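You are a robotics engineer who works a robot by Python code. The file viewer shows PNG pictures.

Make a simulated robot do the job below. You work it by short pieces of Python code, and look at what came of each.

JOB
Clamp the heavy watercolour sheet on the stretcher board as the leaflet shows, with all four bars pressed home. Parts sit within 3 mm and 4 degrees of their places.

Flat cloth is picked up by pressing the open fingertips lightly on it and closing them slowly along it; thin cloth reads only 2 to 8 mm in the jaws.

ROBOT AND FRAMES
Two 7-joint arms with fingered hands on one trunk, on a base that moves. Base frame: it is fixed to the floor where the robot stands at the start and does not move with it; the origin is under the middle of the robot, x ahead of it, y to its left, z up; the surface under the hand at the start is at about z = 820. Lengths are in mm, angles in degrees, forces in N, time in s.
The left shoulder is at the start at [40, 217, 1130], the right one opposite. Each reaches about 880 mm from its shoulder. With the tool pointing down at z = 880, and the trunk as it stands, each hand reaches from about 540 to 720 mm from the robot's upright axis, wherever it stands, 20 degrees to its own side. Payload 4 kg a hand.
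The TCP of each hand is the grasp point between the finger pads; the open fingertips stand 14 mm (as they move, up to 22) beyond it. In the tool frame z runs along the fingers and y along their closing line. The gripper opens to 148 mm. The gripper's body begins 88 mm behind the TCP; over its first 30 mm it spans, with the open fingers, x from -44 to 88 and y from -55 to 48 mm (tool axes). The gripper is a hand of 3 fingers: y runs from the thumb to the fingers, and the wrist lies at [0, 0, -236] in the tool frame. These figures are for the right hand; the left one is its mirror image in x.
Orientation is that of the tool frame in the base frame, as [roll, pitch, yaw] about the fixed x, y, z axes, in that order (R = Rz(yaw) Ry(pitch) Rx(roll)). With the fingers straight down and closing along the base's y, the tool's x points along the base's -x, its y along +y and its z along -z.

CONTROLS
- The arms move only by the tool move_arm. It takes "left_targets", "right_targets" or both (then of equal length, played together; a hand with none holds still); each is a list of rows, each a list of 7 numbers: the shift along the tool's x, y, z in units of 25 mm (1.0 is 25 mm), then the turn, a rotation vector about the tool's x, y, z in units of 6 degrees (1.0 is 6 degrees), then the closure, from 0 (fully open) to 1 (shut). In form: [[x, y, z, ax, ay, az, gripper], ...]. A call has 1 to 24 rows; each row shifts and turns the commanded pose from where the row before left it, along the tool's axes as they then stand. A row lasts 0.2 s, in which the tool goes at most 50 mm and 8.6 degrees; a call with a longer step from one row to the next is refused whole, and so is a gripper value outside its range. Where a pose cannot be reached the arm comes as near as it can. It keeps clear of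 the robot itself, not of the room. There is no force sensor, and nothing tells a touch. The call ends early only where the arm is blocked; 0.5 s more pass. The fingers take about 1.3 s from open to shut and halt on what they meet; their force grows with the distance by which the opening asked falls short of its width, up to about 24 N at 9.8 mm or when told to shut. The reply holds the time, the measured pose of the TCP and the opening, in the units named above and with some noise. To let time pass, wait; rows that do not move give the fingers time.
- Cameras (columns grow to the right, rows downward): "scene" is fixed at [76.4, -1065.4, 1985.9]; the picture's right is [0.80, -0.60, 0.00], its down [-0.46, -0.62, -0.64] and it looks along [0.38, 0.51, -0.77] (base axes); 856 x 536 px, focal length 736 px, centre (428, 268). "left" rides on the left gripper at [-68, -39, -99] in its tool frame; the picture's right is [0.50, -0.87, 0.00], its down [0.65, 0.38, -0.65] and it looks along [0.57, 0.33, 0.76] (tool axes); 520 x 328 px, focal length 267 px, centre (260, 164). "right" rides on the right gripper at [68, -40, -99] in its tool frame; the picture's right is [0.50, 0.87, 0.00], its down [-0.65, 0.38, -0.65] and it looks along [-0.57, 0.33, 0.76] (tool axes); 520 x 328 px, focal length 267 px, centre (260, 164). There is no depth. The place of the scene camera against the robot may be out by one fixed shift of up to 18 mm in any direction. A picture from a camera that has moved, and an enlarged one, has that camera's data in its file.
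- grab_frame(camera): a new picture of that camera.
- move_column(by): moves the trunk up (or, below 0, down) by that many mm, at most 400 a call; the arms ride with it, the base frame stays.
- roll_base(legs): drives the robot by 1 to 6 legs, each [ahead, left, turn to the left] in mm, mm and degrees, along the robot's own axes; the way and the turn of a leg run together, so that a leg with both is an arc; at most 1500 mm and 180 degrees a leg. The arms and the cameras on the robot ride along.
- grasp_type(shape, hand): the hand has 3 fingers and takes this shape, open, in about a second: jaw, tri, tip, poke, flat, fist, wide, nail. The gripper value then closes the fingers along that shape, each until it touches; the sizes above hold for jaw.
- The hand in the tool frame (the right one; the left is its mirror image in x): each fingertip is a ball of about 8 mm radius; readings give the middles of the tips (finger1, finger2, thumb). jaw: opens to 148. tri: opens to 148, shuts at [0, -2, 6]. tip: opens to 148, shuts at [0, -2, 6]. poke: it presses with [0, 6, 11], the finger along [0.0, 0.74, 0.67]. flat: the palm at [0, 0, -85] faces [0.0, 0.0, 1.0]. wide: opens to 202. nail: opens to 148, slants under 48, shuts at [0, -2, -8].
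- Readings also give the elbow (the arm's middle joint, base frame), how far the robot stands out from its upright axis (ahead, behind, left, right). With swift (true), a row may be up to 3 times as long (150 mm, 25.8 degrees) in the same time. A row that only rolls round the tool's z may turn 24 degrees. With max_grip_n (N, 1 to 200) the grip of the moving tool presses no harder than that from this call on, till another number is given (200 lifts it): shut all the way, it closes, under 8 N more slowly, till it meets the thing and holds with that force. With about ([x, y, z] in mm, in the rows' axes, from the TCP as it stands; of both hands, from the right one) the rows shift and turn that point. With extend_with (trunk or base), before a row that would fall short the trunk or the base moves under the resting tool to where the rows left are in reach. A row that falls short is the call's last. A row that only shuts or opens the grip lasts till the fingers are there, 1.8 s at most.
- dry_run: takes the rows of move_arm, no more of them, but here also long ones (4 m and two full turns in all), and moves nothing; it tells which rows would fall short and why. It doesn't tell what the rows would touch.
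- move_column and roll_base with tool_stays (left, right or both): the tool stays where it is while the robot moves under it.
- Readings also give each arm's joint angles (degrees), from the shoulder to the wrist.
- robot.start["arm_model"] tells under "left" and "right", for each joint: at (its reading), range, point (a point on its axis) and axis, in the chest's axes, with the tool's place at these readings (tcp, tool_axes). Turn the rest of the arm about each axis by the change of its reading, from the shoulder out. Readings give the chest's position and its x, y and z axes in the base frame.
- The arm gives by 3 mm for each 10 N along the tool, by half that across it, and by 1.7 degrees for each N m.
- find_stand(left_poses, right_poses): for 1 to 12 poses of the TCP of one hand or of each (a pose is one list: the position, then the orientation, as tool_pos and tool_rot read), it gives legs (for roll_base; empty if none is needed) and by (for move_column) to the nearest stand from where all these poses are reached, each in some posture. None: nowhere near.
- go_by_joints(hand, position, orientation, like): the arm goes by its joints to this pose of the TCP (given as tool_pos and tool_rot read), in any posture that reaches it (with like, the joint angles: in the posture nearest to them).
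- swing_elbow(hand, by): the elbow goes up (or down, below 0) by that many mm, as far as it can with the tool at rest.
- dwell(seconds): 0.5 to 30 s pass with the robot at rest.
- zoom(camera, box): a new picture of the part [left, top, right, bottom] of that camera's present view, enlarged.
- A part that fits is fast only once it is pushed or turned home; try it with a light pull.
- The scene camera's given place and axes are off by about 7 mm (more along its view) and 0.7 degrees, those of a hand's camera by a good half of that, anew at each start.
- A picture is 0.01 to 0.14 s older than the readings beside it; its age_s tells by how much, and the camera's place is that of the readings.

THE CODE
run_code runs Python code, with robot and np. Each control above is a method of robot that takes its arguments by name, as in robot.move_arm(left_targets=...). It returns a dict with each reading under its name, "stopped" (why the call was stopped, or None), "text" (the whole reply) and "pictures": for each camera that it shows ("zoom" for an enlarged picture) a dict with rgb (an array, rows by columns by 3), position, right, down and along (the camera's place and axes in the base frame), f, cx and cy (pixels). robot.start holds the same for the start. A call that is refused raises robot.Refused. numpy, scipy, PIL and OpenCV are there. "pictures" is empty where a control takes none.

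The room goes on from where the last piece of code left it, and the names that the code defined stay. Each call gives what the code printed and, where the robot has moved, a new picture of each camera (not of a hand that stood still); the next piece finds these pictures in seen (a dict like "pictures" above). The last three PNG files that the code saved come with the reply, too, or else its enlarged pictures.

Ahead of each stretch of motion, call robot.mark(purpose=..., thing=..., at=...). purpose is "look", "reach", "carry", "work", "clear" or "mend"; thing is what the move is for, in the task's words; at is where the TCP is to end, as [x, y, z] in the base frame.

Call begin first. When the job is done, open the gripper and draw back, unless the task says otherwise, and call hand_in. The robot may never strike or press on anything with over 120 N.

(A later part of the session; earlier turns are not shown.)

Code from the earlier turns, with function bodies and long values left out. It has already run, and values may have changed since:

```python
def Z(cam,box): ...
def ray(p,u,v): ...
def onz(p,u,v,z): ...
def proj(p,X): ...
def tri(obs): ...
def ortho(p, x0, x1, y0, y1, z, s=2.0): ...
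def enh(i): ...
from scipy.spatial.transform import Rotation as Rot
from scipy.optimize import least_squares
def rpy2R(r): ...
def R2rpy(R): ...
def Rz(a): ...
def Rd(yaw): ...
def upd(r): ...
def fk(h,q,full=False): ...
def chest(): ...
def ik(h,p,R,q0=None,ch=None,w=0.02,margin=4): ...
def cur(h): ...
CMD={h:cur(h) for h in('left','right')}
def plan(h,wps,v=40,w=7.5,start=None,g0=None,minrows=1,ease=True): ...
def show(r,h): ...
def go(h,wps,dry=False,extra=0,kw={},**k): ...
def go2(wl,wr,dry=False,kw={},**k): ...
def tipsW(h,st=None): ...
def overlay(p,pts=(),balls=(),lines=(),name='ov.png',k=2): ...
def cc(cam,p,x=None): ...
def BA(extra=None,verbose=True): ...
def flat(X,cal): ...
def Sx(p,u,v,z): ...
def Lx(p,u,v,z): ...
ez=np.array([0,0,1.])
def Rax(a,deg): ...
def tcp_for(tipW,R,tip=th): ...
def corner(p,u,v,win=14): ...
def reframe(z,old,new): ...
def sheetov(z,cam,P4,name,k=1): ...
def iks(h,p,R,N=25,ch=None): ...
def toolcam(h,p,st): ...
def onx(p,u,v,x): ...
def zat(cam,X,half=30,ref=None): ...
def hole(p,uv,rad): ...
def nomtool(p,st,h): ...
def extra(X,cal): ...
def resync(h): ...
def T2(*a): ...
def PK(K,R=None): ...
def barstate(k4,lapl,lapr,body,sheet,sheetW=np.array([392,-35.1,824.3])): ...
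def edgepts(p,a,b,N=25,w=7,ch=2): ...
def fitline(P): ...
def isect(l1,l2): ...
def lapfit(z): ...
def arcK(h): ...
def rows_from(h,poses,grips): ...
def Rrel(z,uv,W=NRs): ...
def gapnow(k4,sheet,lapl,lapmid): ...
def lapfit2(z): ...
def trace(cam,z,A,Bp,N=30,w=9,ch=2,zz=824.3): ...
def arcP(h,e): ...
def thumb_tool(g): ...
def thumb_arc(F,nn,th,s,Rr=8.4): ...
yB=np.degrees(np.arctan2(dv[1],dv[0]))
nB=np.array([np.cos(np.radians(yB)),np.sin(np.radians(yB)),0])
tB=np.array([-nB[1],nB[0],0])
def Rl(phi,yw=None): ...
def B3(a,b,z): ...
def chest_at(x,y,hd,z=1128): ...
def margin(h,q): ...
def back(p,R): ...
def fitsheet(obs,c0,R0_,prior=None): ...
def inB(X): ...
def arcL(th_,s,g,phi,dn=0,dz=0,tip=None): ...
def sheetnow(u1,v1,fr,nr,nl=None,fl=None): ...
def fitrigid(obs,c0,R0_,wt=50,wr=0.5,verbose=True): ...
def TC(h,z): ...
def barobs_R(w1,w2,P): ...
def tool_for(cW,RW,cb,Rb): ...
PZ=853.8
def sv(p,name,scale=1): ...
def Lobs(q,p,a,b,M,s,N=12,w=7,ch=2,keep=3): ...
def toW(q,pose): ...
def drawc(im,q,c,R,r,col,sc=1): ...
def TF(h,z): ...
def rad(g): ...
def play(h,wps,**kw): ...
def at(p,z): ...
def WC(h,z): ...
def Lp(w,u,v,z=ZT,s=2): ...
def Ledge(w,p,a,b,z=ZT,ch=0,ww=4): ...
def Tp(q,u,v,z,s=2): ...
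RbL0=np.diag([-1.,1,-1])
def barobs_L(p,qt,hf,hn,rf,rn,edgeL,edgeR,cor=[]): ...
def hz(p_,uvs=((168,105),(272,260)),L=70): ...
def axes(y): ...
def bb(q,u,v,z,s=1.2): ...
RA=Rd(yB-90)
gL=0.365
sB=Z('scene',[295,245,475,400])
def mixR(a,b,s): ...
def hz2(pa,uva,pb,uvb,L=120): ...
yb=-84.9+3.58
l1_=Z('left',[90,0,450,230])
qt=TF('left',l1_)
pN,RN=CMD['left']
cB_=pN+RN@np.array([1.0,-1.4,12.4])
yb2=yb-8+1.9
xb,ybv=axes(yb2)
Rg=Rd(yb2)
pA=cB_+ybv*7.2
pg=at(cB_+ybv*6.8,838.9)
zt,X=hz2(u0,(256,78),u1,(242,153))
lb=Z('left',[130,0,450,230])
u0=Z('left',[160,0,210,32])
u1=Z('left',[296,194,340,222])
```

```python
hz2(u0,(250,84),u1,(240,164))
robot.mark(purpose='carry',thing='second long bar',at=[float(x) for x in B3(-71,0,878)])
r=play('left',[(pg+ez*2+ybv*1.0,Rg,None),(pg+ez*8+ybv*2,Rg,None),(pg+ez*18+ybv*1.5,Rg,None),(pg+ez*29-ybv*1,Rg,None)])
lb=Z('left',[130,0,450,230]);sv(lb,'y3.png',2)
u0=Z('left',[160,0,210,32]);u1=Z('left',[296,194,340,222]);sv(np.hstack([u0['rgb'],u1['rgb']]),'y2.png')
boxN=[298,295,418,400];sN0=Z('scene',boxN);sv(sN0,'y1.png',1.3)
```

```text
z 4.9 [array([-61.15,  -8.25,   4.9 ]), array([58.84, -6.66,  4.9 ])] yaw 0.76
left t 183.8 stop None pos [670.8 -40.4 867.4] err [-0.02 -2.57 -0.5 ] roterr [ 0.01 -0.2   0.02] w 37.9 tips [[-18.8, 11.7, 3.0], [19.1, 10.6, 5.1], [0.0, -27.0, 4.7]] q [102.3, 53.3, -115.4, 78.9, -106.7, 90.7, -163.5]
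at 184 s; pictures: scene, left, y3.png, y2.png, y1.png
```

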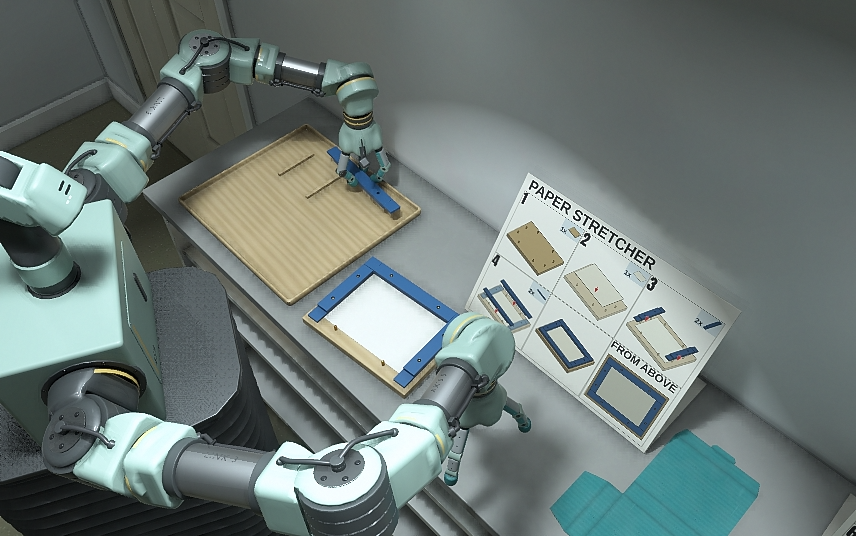

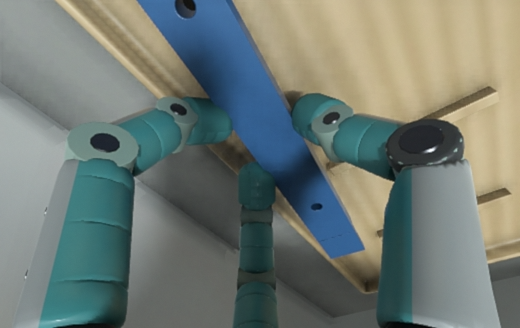

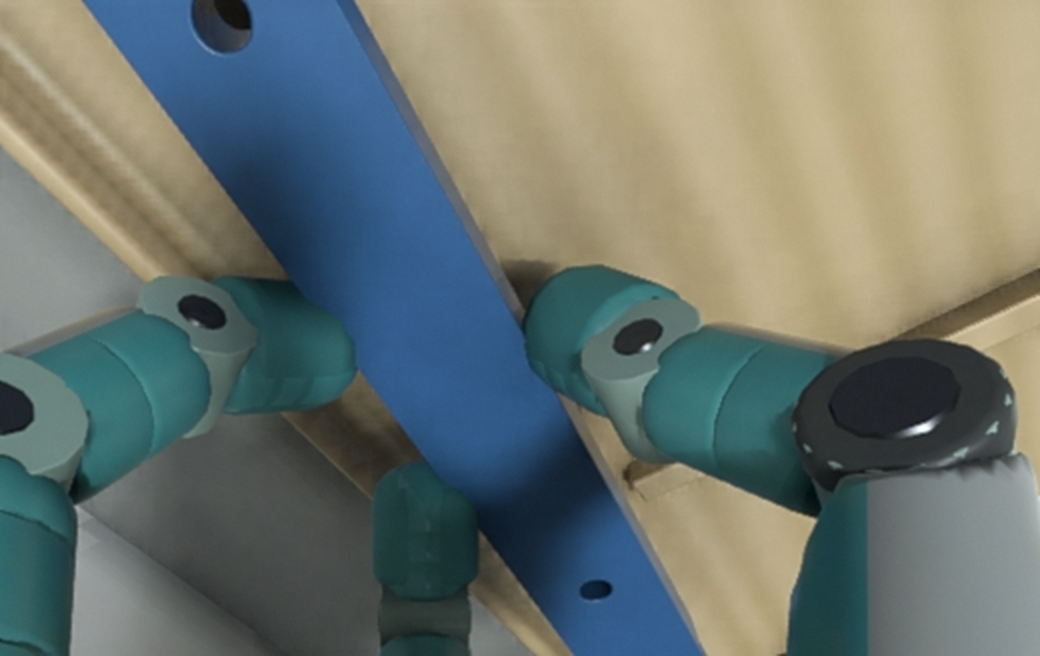

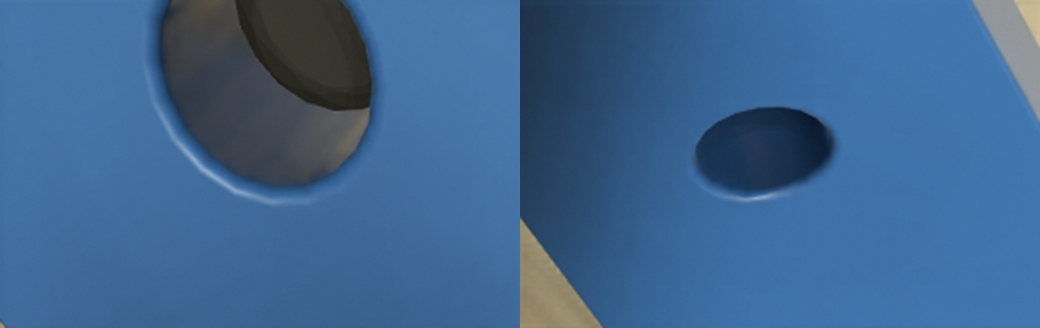

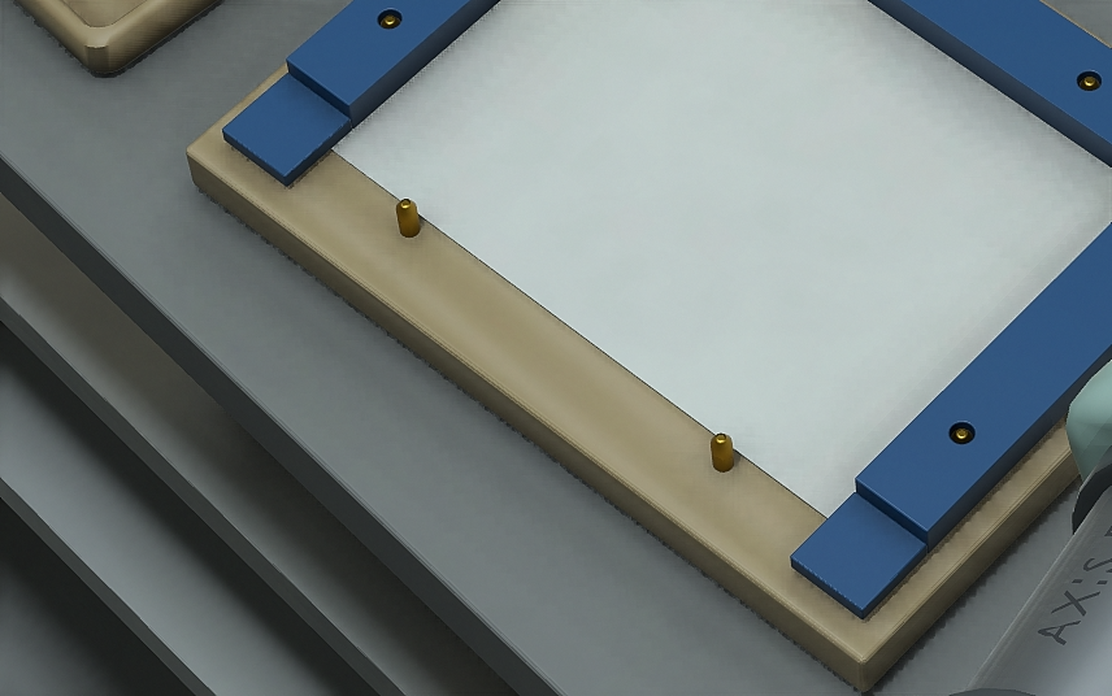

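```python
zt,X=hz2(u0,(266,72),u1,(244,151))
cbL=(X[0]+X[1])/2;RbL=Rot.from_rotvec(np.radians([0,0,np.degrees(np.arctan2(X[1][1]-X[0][1],X[1][0]-X[0][0]))])).as_matrix()@RbL0
pH,RH=tool_for(B3(-78+1.5,2.8,869.8),Rz(yB-90),cbL,RbL);print(pH,Rot.from_matrix(RH).as_euler('xyz',degrees=True))
p0=CMD['left'][0]
wps=[(at(p0*0.92+pH*0.08,886),mixR(Rg,RH,0.08),None),(at(p0*0.5+pH*0.5,895),mixR(Rg,RH,0.55),None),(at(p0*0.1+pH*0.9,891),RH,None),(at(p0*0.012+pH*0.988,882),RH,None),(pH,RH,None)]
rows,ps=plan('left',wps,v=26)
print([(p.round(0).tolist()) for p,R in ps])
r=go('left',wps,v=26,dry=True)
```

```text
z 5.63 [array([-61.13,  -8.7 ,   5.63]), array([58.86, -6.98,  5.63])] yaw 0.82
[ 433.44 -385.49  875.43] [180.     0.   104.07]
[[667.0, -44.0, 873.0], [657.0, -58.0, 884.0], [644.0, -77.0, 888.0], [630.0, -97.0, 890.0], [616.0, -118.0, 892.0], [602.0, -138.0, 893.0], [588.0, -159.0, 894.0], [574.0, -180.0, 895.0], [559.0, -201.0, 895.0], [545.0, -222.0, 895.0], [531.0, -242.0, 895.0], [517.0, -263.0, 895.0], [503.0, -284.0, 894.0], [489.0, -304.0, 893.0], [475.0, -325.0, 892.0], [461.0, -345.0, 891.0], [447.0, -366.0, 889.0], [436.0, -381.0, 882.0], [433.0, -385.0, 875.0]]
19 every row is in reach
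left fingertips at the last pose, as now bent (base frame): [[449.0, -403.0, 871.0], [440.0, -366.0, 870.0], [408.0, -394.0, 870.0]]
at 184 s; pictures: scene
```

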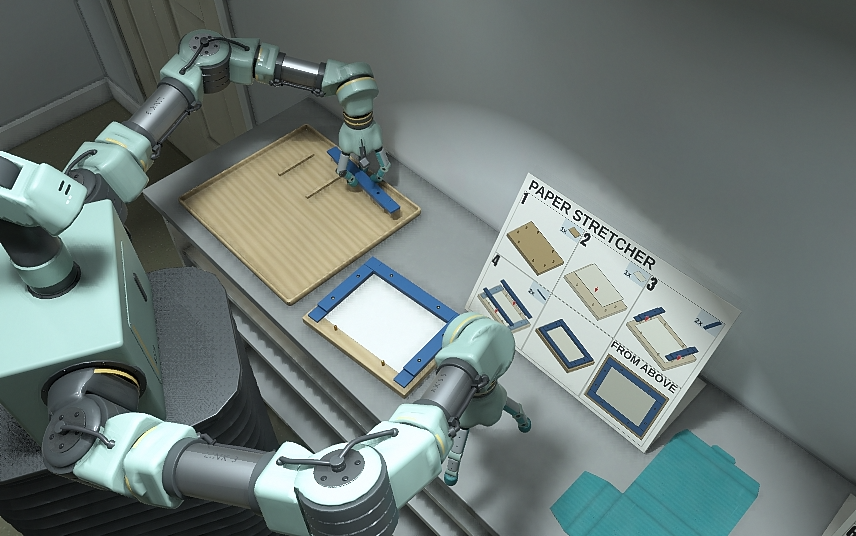

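```python
pH=pH+ez*1.5;wps[-1]=(pH,RH,None)
robot.mark(purpose='carry',thing='second long bar',at=[float(x) for x in pH])
r=go('left',wps,v=26)
sN1=Z('scene',boxN);sv(sN1,'y1.png',1.3)
u0=Z('left',[160,0,210,32]);u1=Z('left',[296,194,340,222]);sv(np.hstack([u0['rgb'],u1['rgb']]),'y2.png')
u2=Z('left',[200,150,400,276]);sv(u2,'y3.png',2)
```

```text
left t 188.9 stop None pos [ 432.8 -387.8  878.1] err [-0.64 -2.31  1.17] roterr [-0.07 -0.12 -0.17] w 38.4 tips [[-18.8, 11.7, 3.0], [19.2, 11.3, 4.4], [0.0, -27.0, 4.7]] q [97.1, 15.5, -101.6, 108.2, -115.0, 94.2, -84.7]
at 189 s; pictures: scene, left, y1.png, y2.png, y3.png
```

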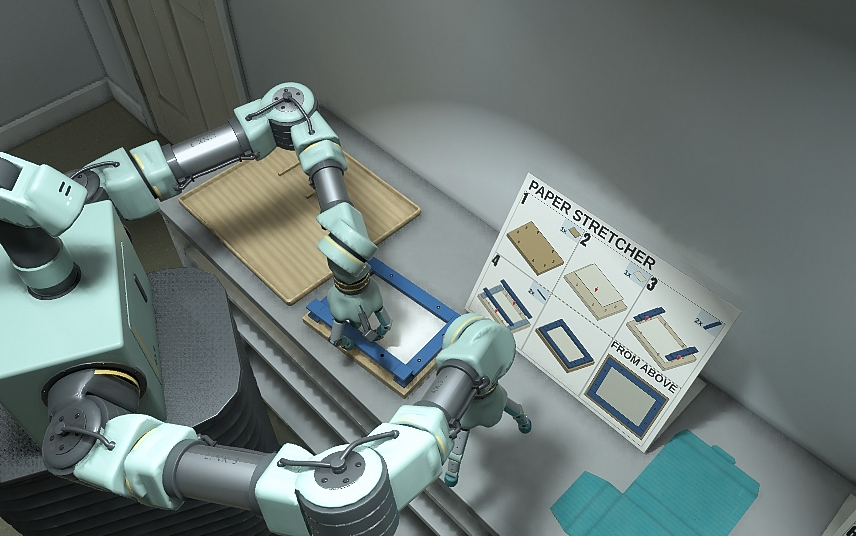

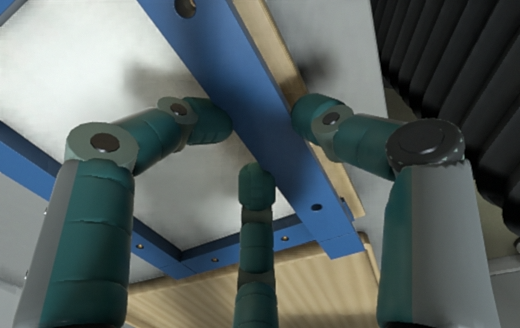

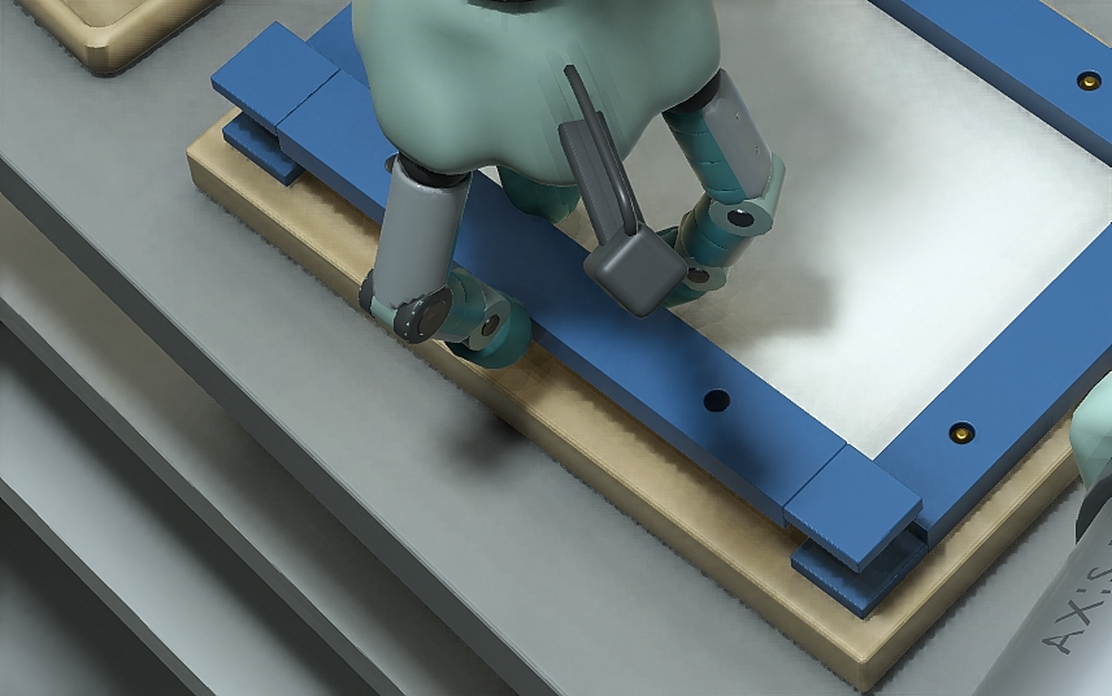

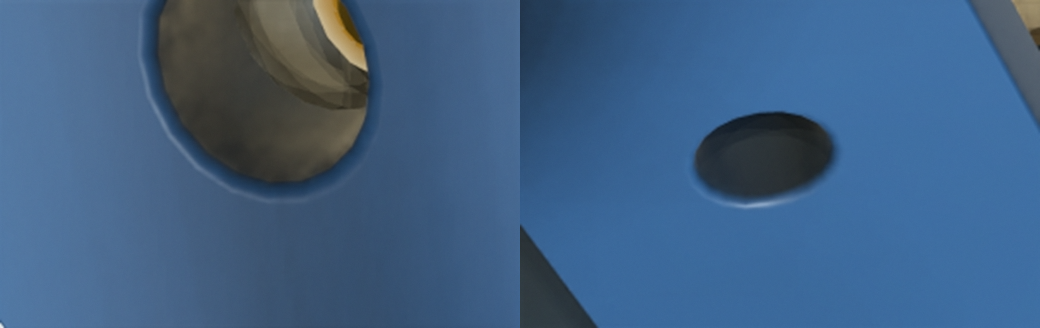

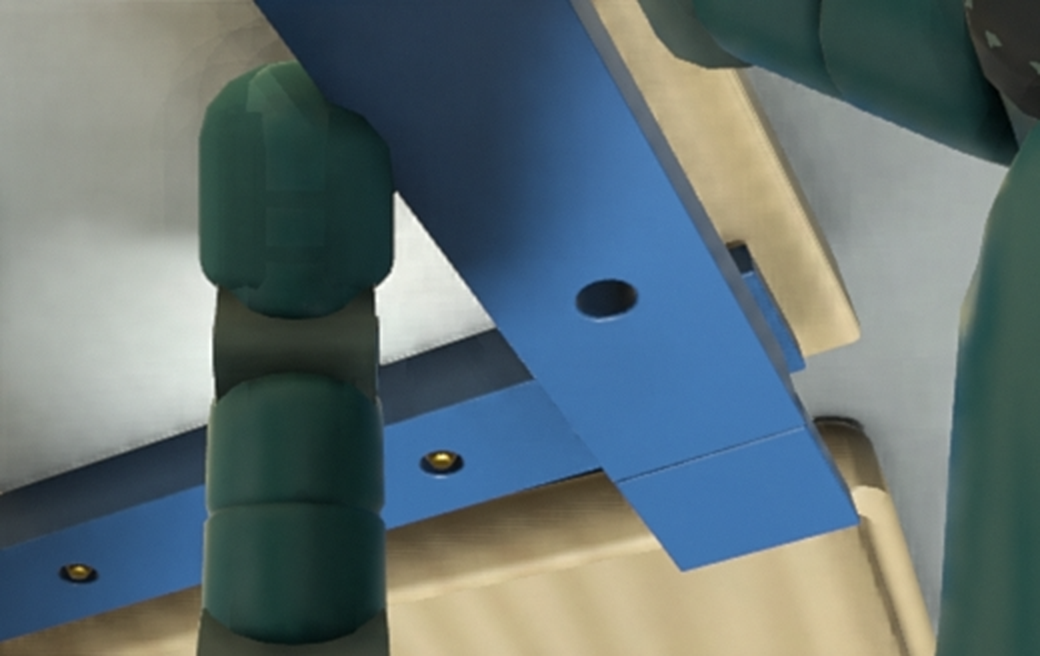

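```python
v1=Z('left',[265,222,365,270]);v2=Z('left',[120,235,230,275]);v3=Z('left',[330,188,380,232])
sv(np.vstack([v1['rgb'],v2['rgb']]),'y1.png',2);
v4=Z('scene',[300,292,344,324]);v5=Z('scene',[375,348,419,390]);sv(np.hstack([v4['rgb'],v5['rgb']]),'y2.png',1);sv(v3,'y3.png',2)
print([inB(Sx(sN0,u/1.3,v/1.3,PZ)) for u,v in [(405.5,202),(721,437.5),(389,19),(961,433)]])
```

```text
[array([-77.74,  60.33, 853.8 ]), array([-77.89, -59.42, 853.8 ]), array([-35.05, 109.31, 853.8 ]), array([ -34.96, -108.03,  853.8 ])]
at 189 s; pictures: y1.png, y2.png, y3.png
```

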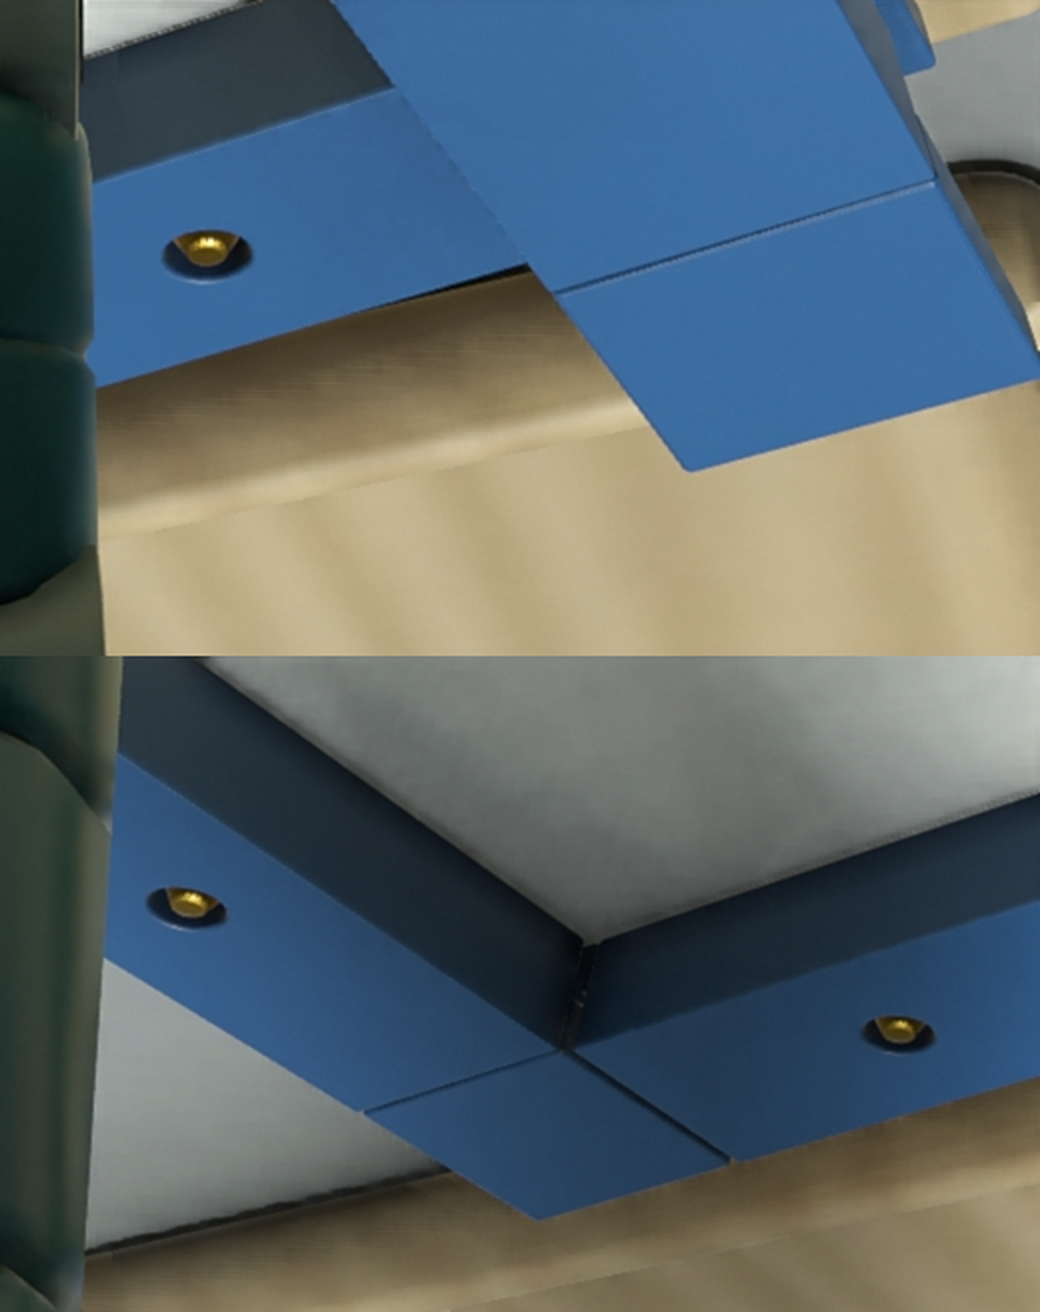

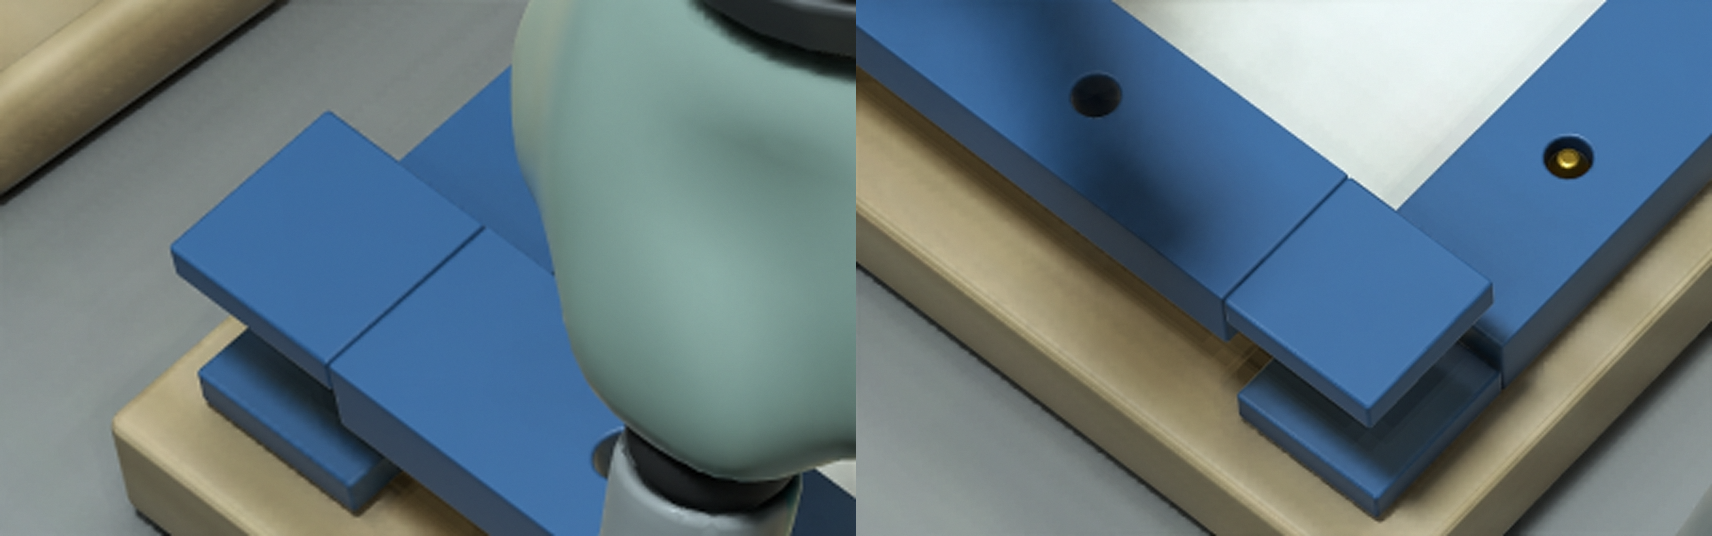

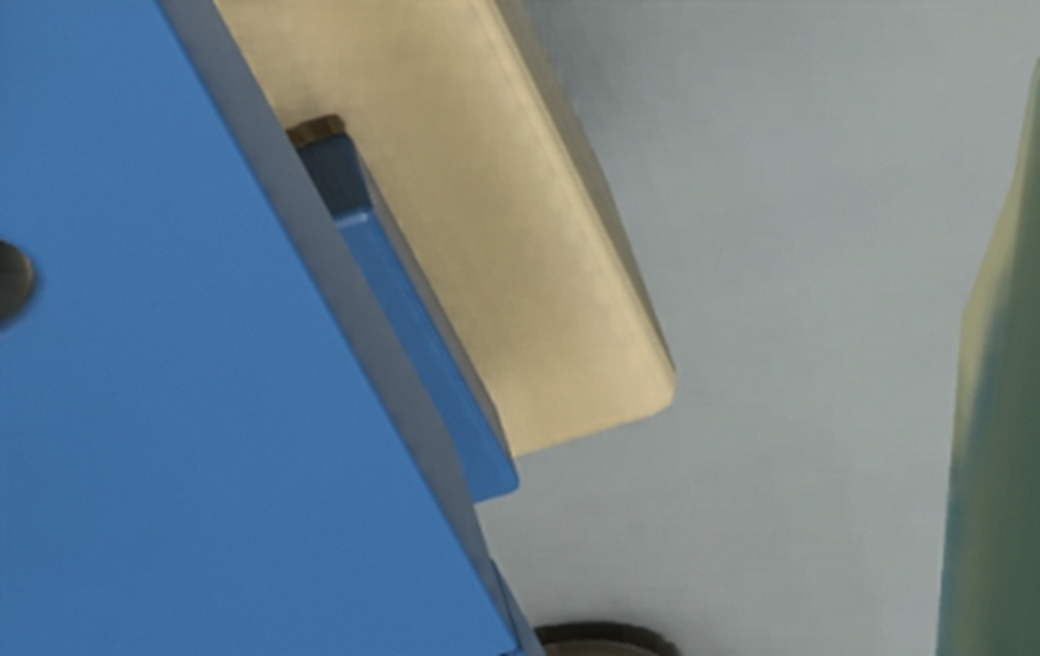

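```python
pC,RC=CMD['left']
s4,s5=cc('scene',v4),cc('scene',v5)
FLh=Sx(sB,630/1.4,147/1.4,PZ);print(inB(FLh))
NRp=B3(-77.89,-59.42,PZ);NLp=B3(-77.74,60.33,PZ)
WP=[(v1,(104,128),B3(-35.05,109.3,PZ),0.25),(v2,(449.5,189),B3(35.25,109.1,PZ),0.3),(v2,(93.5,126),FLh,0.35),
    (v3,(260.5,244.5),onz(s4,199,373,PZ-6.2),0.5),(v3,(186.5,105.5),onz(s4,351,487,PZ-6.2),0.5),(u0,(379,3),NRp-ez*0.7,0.25)]
def BP(hw,sh,en):
    Lp_=[(u0,(263,68),(60,0,0),0.15),(u1,(244,155),(-60,0,0),0.15),(v1,(276,146.5),(-sh,hw,0),0.3),(v1,(468,91),(-sh,-hw,0),0.3),(v1,(344.5,236),(-en,hw,0),0.4)]
    Sp_=[(s4,(171,247),(-en,-hw,0),.3),(s4,(328,110),(-en,hw,0),.3),(s4,(329,365),(-sh,-hw,0),.3),(s4,(484,227),(-sh,hw,0),.3),(s5,(240,94),(60,0,0),.2),(s5,(369,299),(sh,-hw,0),.3),(s5,(493,175),(sh,hw,0),.3),(s5,(513,405),(en,-hw,0),.3),(s5,(637,285),(en,hw,0),.3)]
    return Lp_,Sp_
def rres(q,uv,X,s):
    o,d=ray(q,*uv);e=(X-o)-d*((X-o)@d);return [e@q['right']/s,e@q['down']/s]
c00=pC+RC@cbL;R00=RC@RbL
def ff(x):
    pose=(pC+x[:3],Rot.from_rotvec(np.radians(x[3:6])).as_matrix()@RC)
    c=c00+x[6:9];R=Rot.from_rotvec(np.radians(x[9:12])).as_matrix()@R00
    Lp_,Sp_=BP(12.6+x[12],95.7+x[13],121.5+x[14]);r=[]
    for p,uv,X,s in WP: r+=rres(toW(TF('left',p),pose),uv,X,s)
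    for p,uv,M,s in Lp_: r+=rres(toW(TF('left',p),pose),uv,c+R@np.array(M),s)
    for q,uv,M,s in Sp_: r+=rres(q,uv,c+R@np.array(M),s)
    return np.array(r+list(x[:3]/3)+list(x[3:6]/0.8)+list(x[6:9]/6)+list(x[9:12]/4)+list(x[12:]/0.7))
s_=least_squares(ff,np.zeros(15));x=s_.x;sd=np.sqrt(np.diag(np.linalg.inv(s_.jac.T@s_.jac)))
print(s_.fun[:-15].round(1));print(x.round(2));print(sd.round(2))
c=c00+x[6:9];R=Rot.from_rotvec(np.radians(x[9:12])).as_matrix()@R00
print('bar rot in board frame',np.degrees(Rot.from_matrix(Rz(yB).T@R@Rz(90)).as_rotvec()))
for sg,P in ((60,NRp),(-60,NLp)):
    hb=c+R@np.array([sg,0,-12]);print('top',inB(c+R@np.array([sg,0,0])),'bottom',inB(hb),'pin-hole',(inB(P)-inB(hb)))
```

```text
[ 78.46  60.6  853.8 ]
[ 0.6  0.5 -0.9 -0.1  0.2 -0.1  0.4 -0.1  0.1 -0.1  0.3  0.2 -0.2 -0.2 -0.   0.6  0.4 -0.5 -0.4 -0.7 -0.2 -0.4 -0.3 -0.6 -0.2  0.3 -0.5 -0.6  0.3 -0.1  0.2
  0.8 -0.  -0.2 -0.1  0.4  0.   0.7 -0.2 -1.4]
[-1.69 -3.99  2.88 -0.27 -0.2  -0.15 -1.73 -4.23  3.47 -0.16 -0.97 -0.24  0.11 -0.14  0.34]
[0.19 0.24 0.53 0.22 0.15 0.07 0.18 0.3  0.52 0.27 0.75 0.12 0.11 0.26 0.31]
bar rot in board frame [-0.38 -0.9  -0.24]
top [-79.41 -60.92 875.17] bottom [-79.22 -61.   863.17] pin-hole [ 1.33  1.58 -9.37]
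top [-78.89  59.08 874.37] bottom [-78.7   59.   862.38] pin-hole [ 0.96  1.33 -8.58]
at 189 s; pictures: none, as the robot has not moved
```

```python
dR=Rz(0.18)@Rot.from_rotvec(np.radians(0.35)*nB+np.radians(0.4)*tB).as_matrix()
cbot=pC+RC@(cbL+np.array([0,0,12.]))
Rn=dR@RC;pa=cbot+1.15*nB+1.45*tB-Rn@(cbL+np.array([0,0,12.]))
pb=pa-ez*13.5
robot.mark(purpose='carry',thing='second long bar onto the near pins',at=[float(x_) for x_ in pb])
r=play('left',[(pa*.6+pC*.4-ez*2,mixR(RC,Rn,.6),None),(pa-ez*5,Rn,None),(pa-ez*7.8,Rn,None),(pa-ez*10,Rn,None),(pa-ez*11.8,Rn,None),(pb,Rn,None)])
u0=Z('left',[160,0,210,32]);u1=Z('left',[296,194,340,222]);sv(np.hstack([u0['rgb'],u1['rgb']]),'y3.png')
v4b=Z('scene',[300,292,344,324]);v5b=Z('scene',[375,348,419,390]);sv(np.hstack([v4b['rgb'],v5b['rgb']]),'y2.png',1)
```

```text
left t 190.5 stop None pos [ 435.3 -385.6  862.3] err [ 0.94 -1.73 -1.08] roterr [0.33 0.09 0.15] w 38.4 tips [[-18.8, 11.7, 3.0], [19.2, 11.3, 4.4], [0.0, -27.0, 4.7]] q [95.8, 15.6, -102.5, 107.4, -115.5, 93.4, -84.7]
at 191 s; pictures: scene, left, y3.png, y2.png
```

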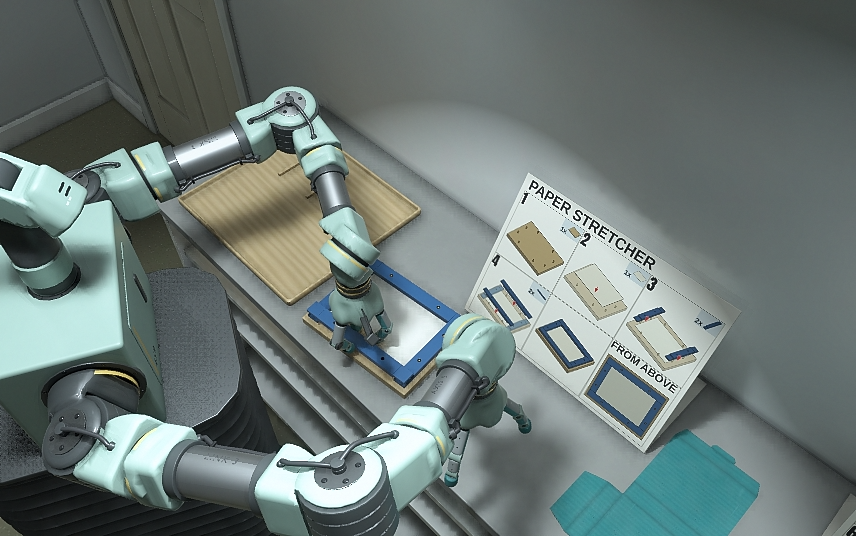

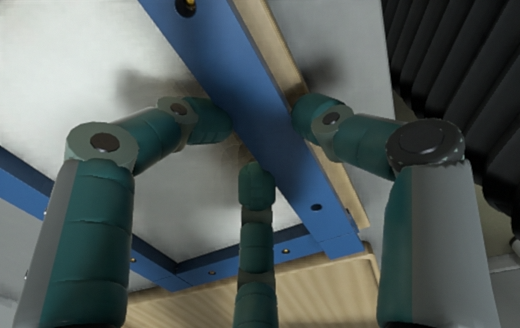

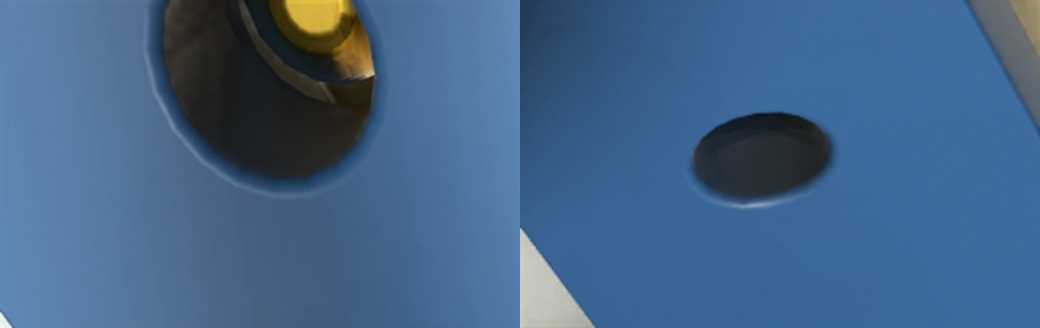

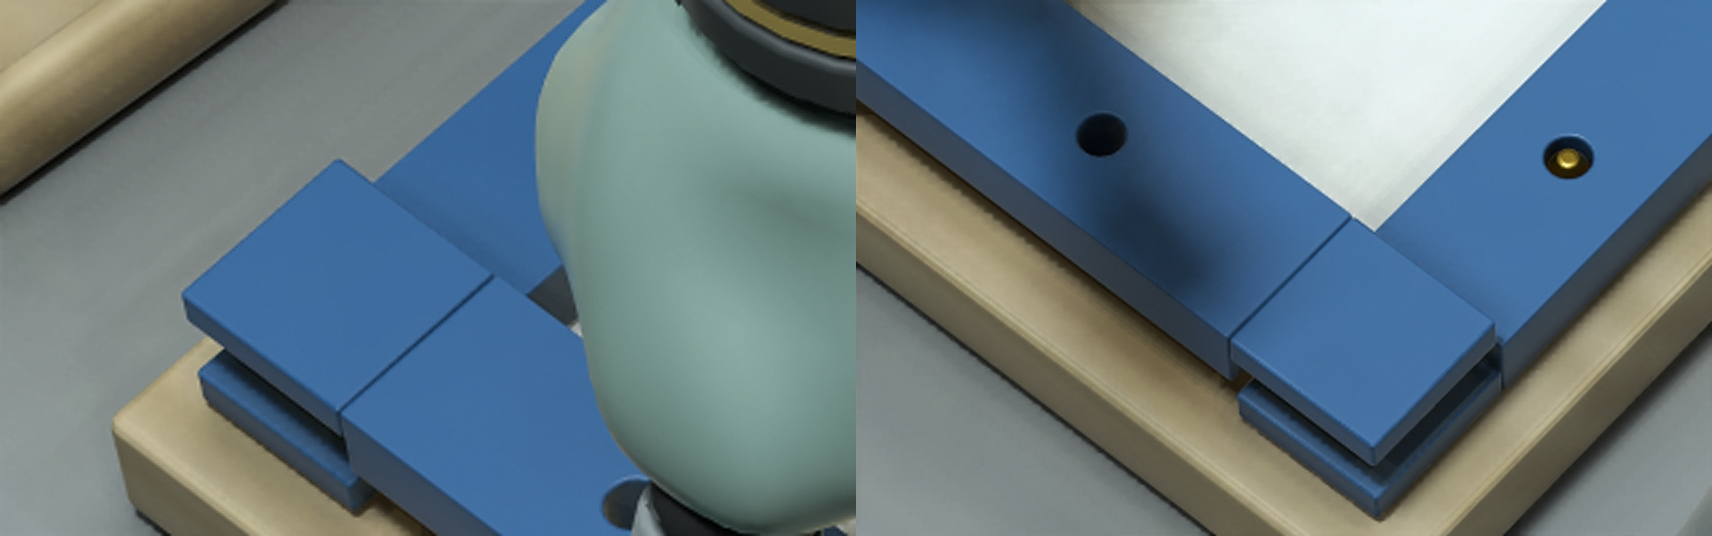

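```python
pN,RN=CMD['left'];pb=pN-ez*5.0
robot.mark(purpose='work',thing='push second long bar down its pins',at=[float(x_) for x_ in pb])
r=play('left',[(pN-ez*1.7,RN,None),(pN-ez*3.4,RN,None),(pb,RN,None)])
u0=Z('left',[160,0,210,32]);u1=Z('left',[296,194,340,222]);sv(np.hstack([u0['rgb'],u1['rgb']]),'y3.png')
v4b=Z('scene',[300,292,344,324]);v5b=Z('scene',[375,348,419,390]);sv(np.hstack([v4b['rgb'],v5b['rgb']]),'y2.png',0.7)
```

```text
left t 191.4 stop None pos [ 435.  -385.1  859.2] err [ 0.64 -1.23  0.82] roterr [ 0.21  0.16 -0.05] w 38.4 tips [[-18.5, 10.5, 4.4], [19.2, 11.3, 4.4], [0.0, -27.0, 4.7]] q [95.3, 15.6, -102.8, 107.3, -115.9, 93.1, -84.5]
at 191 s; pictures: scene, left, y3.png, y2.png
```

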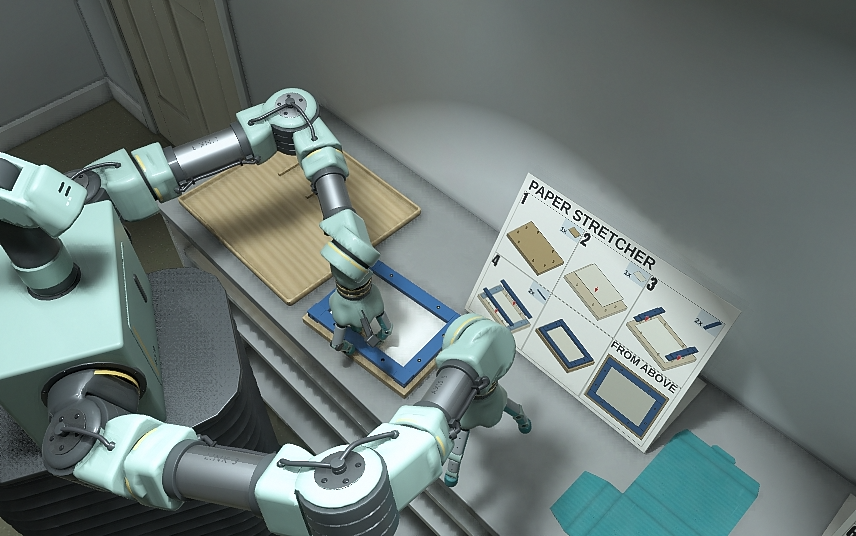

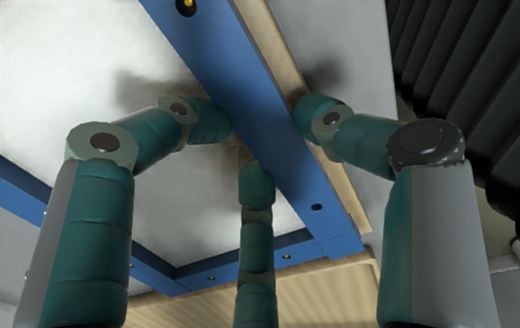

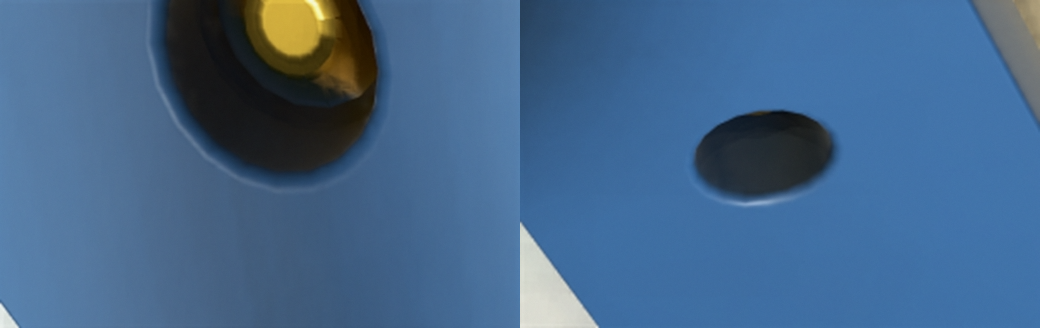

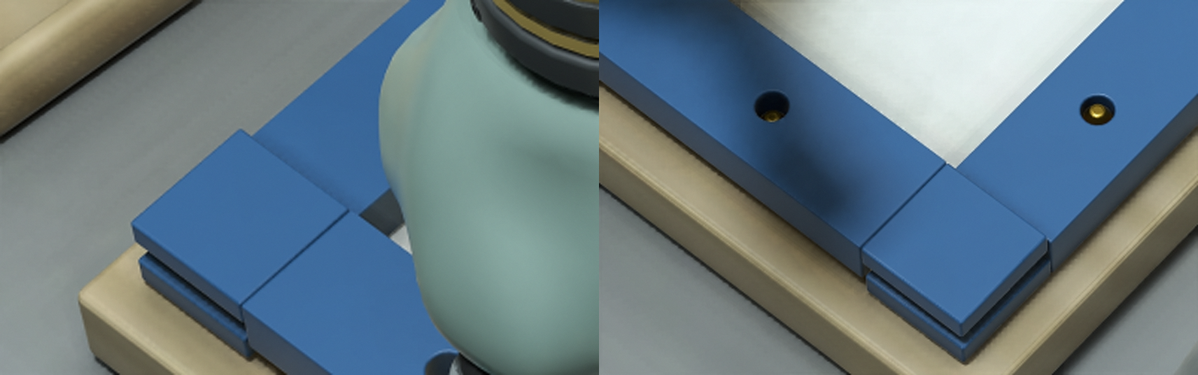

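```python
pN,RN=CMD['left']
cL2=pN+RN@cbL;print('bar centre (cmd frame)',inB(cL2))
pT=at(cL2-nB*rad(gL)*0.5,875.0)
robot.mark(purpose='work',thing='press second long bar home',at=[float(pT[0]),float(pT[1]),866.0])
wps=[(pN,RN,0.72),(pN+ez*1.5,RN,0.68),(pN+ez*9,RN,0.66),(pN+ez*18-nB*3,RA,0.61),(pN+ez*22-nB*13,RA,0.51),(pT+ez*4+nB*2,RA,0.40),(pT,RA,gL)]
rows=rows_from('left',[(p,R) for p,R,g in wps]+[(at(pT,851),RA)],[g for p,R,g in wps]+[gL])
print(robot.dry_run(left_targets=rows)['text'])
r=play('left',wps)
n4=Z('left',[90,0,350,260]);sv(n4,'y3.png',2)
v4b=Z('scene',[300,292,344,324]);v5b=Z('scene',[375,348,419,390]);sv(np.hstack([v4b['rgb'],v5b['rgb']]),'y2.png',0.7)
```

```text
bar centre (cmd frame) [-75.27   4.18 852.8 ]
every row is in reach
left fingertips at the last pose, as now bent (base frame): [[415.0, -411.0, 846.0], [407.0, -374.0, 846.0], [374.0, -401.0, 845.0]]
left t 193.4 stop None pos [ 399.1 -394.8  874.3] err [-1.13 -1.63 -0.7 ] roterr [ 0.22 -0.05 -0.15] w 92.2 tips [[-46.9, 26.0, 4.3], [47.0, 26.3, 5.9], [-0.4, -55.0, 6.2]] q [96.2, 13.0, -100.2, 112.0, -116.8, 95.5, -79.3]
at 193 s; pictures: scene, left, y3.png, y2.png
```

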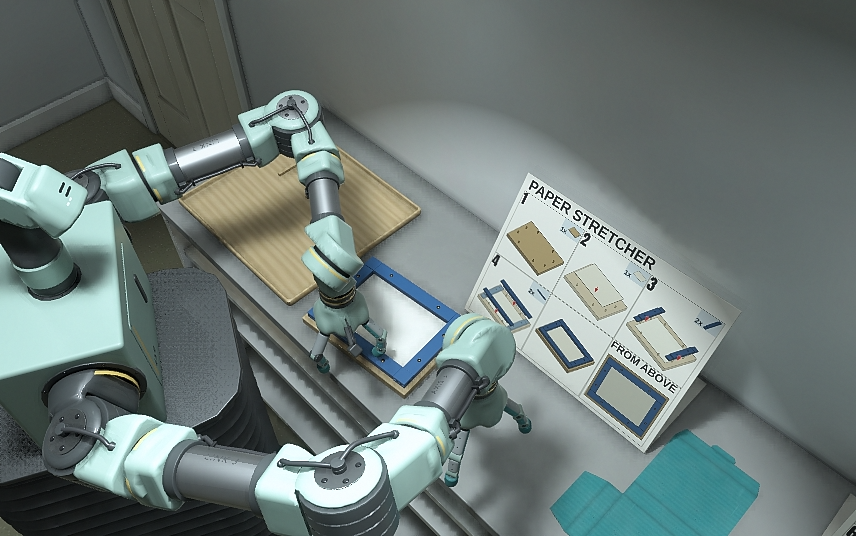

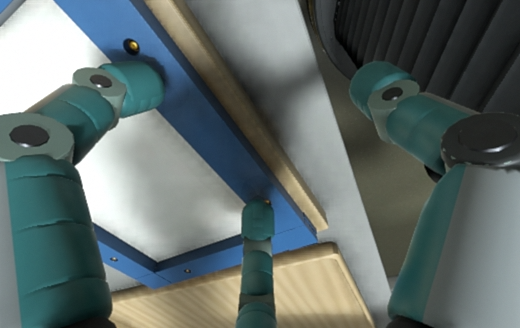

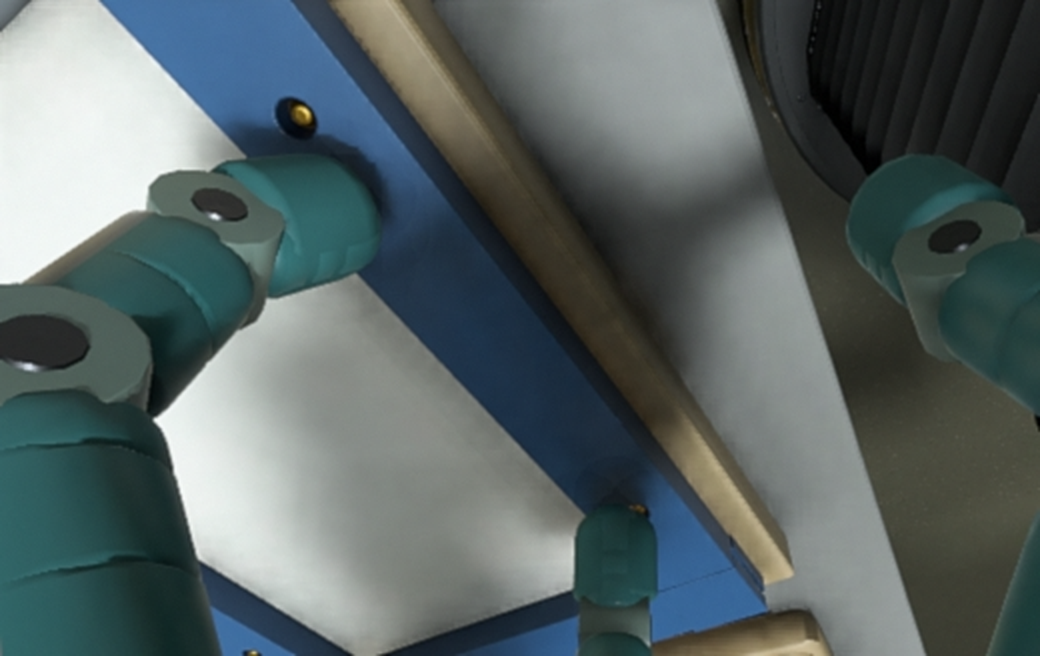

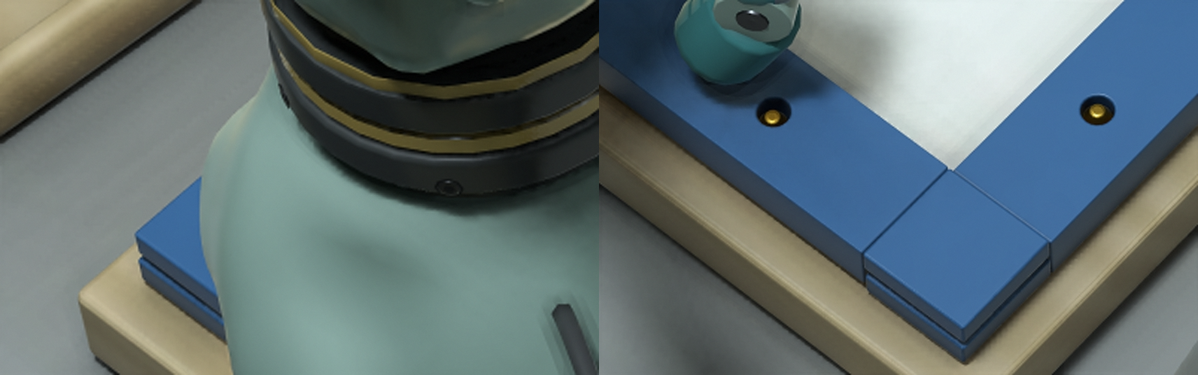

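```python
r=play('left',[(at(pT,z),RA,None) for z in (871,867.5,864,860.5,857,854,851.5)])
v4c=Z('scene',[300,292,344,324]);v5c=Z('scene',[375,348,419,390]);sv(np.vstack([np.hstack([v4b['rgb'],v5b['rgb']]),np.hstack([v4c['rgb'],v5c['rgb']])]),'y2.png',0.8)
k2=Z('left',[100,38,144,66]);k3=Z('left',[262,212,332,262]);sv(np.hstack([k2['rgb'],k3['rgb']]),'y3.png')
```

```text
left t 195.3 stop None pos [ 401.1 -395.3  865.2] err [ 0.87 -2.13 13.7 ] roterr [ 0.12 -1.82  0.16] w 92.3 tips [[-45.8, 27.4, 5.4], [49.5, 26.6, 5.3], [-0.4, -55.0, 6.2]] q [95.7, 12.3, -101.5, 111.9, -118.9, 94.9, -78.0]
at 195 s; pictures: scene, left, y2.png, y3.png
```

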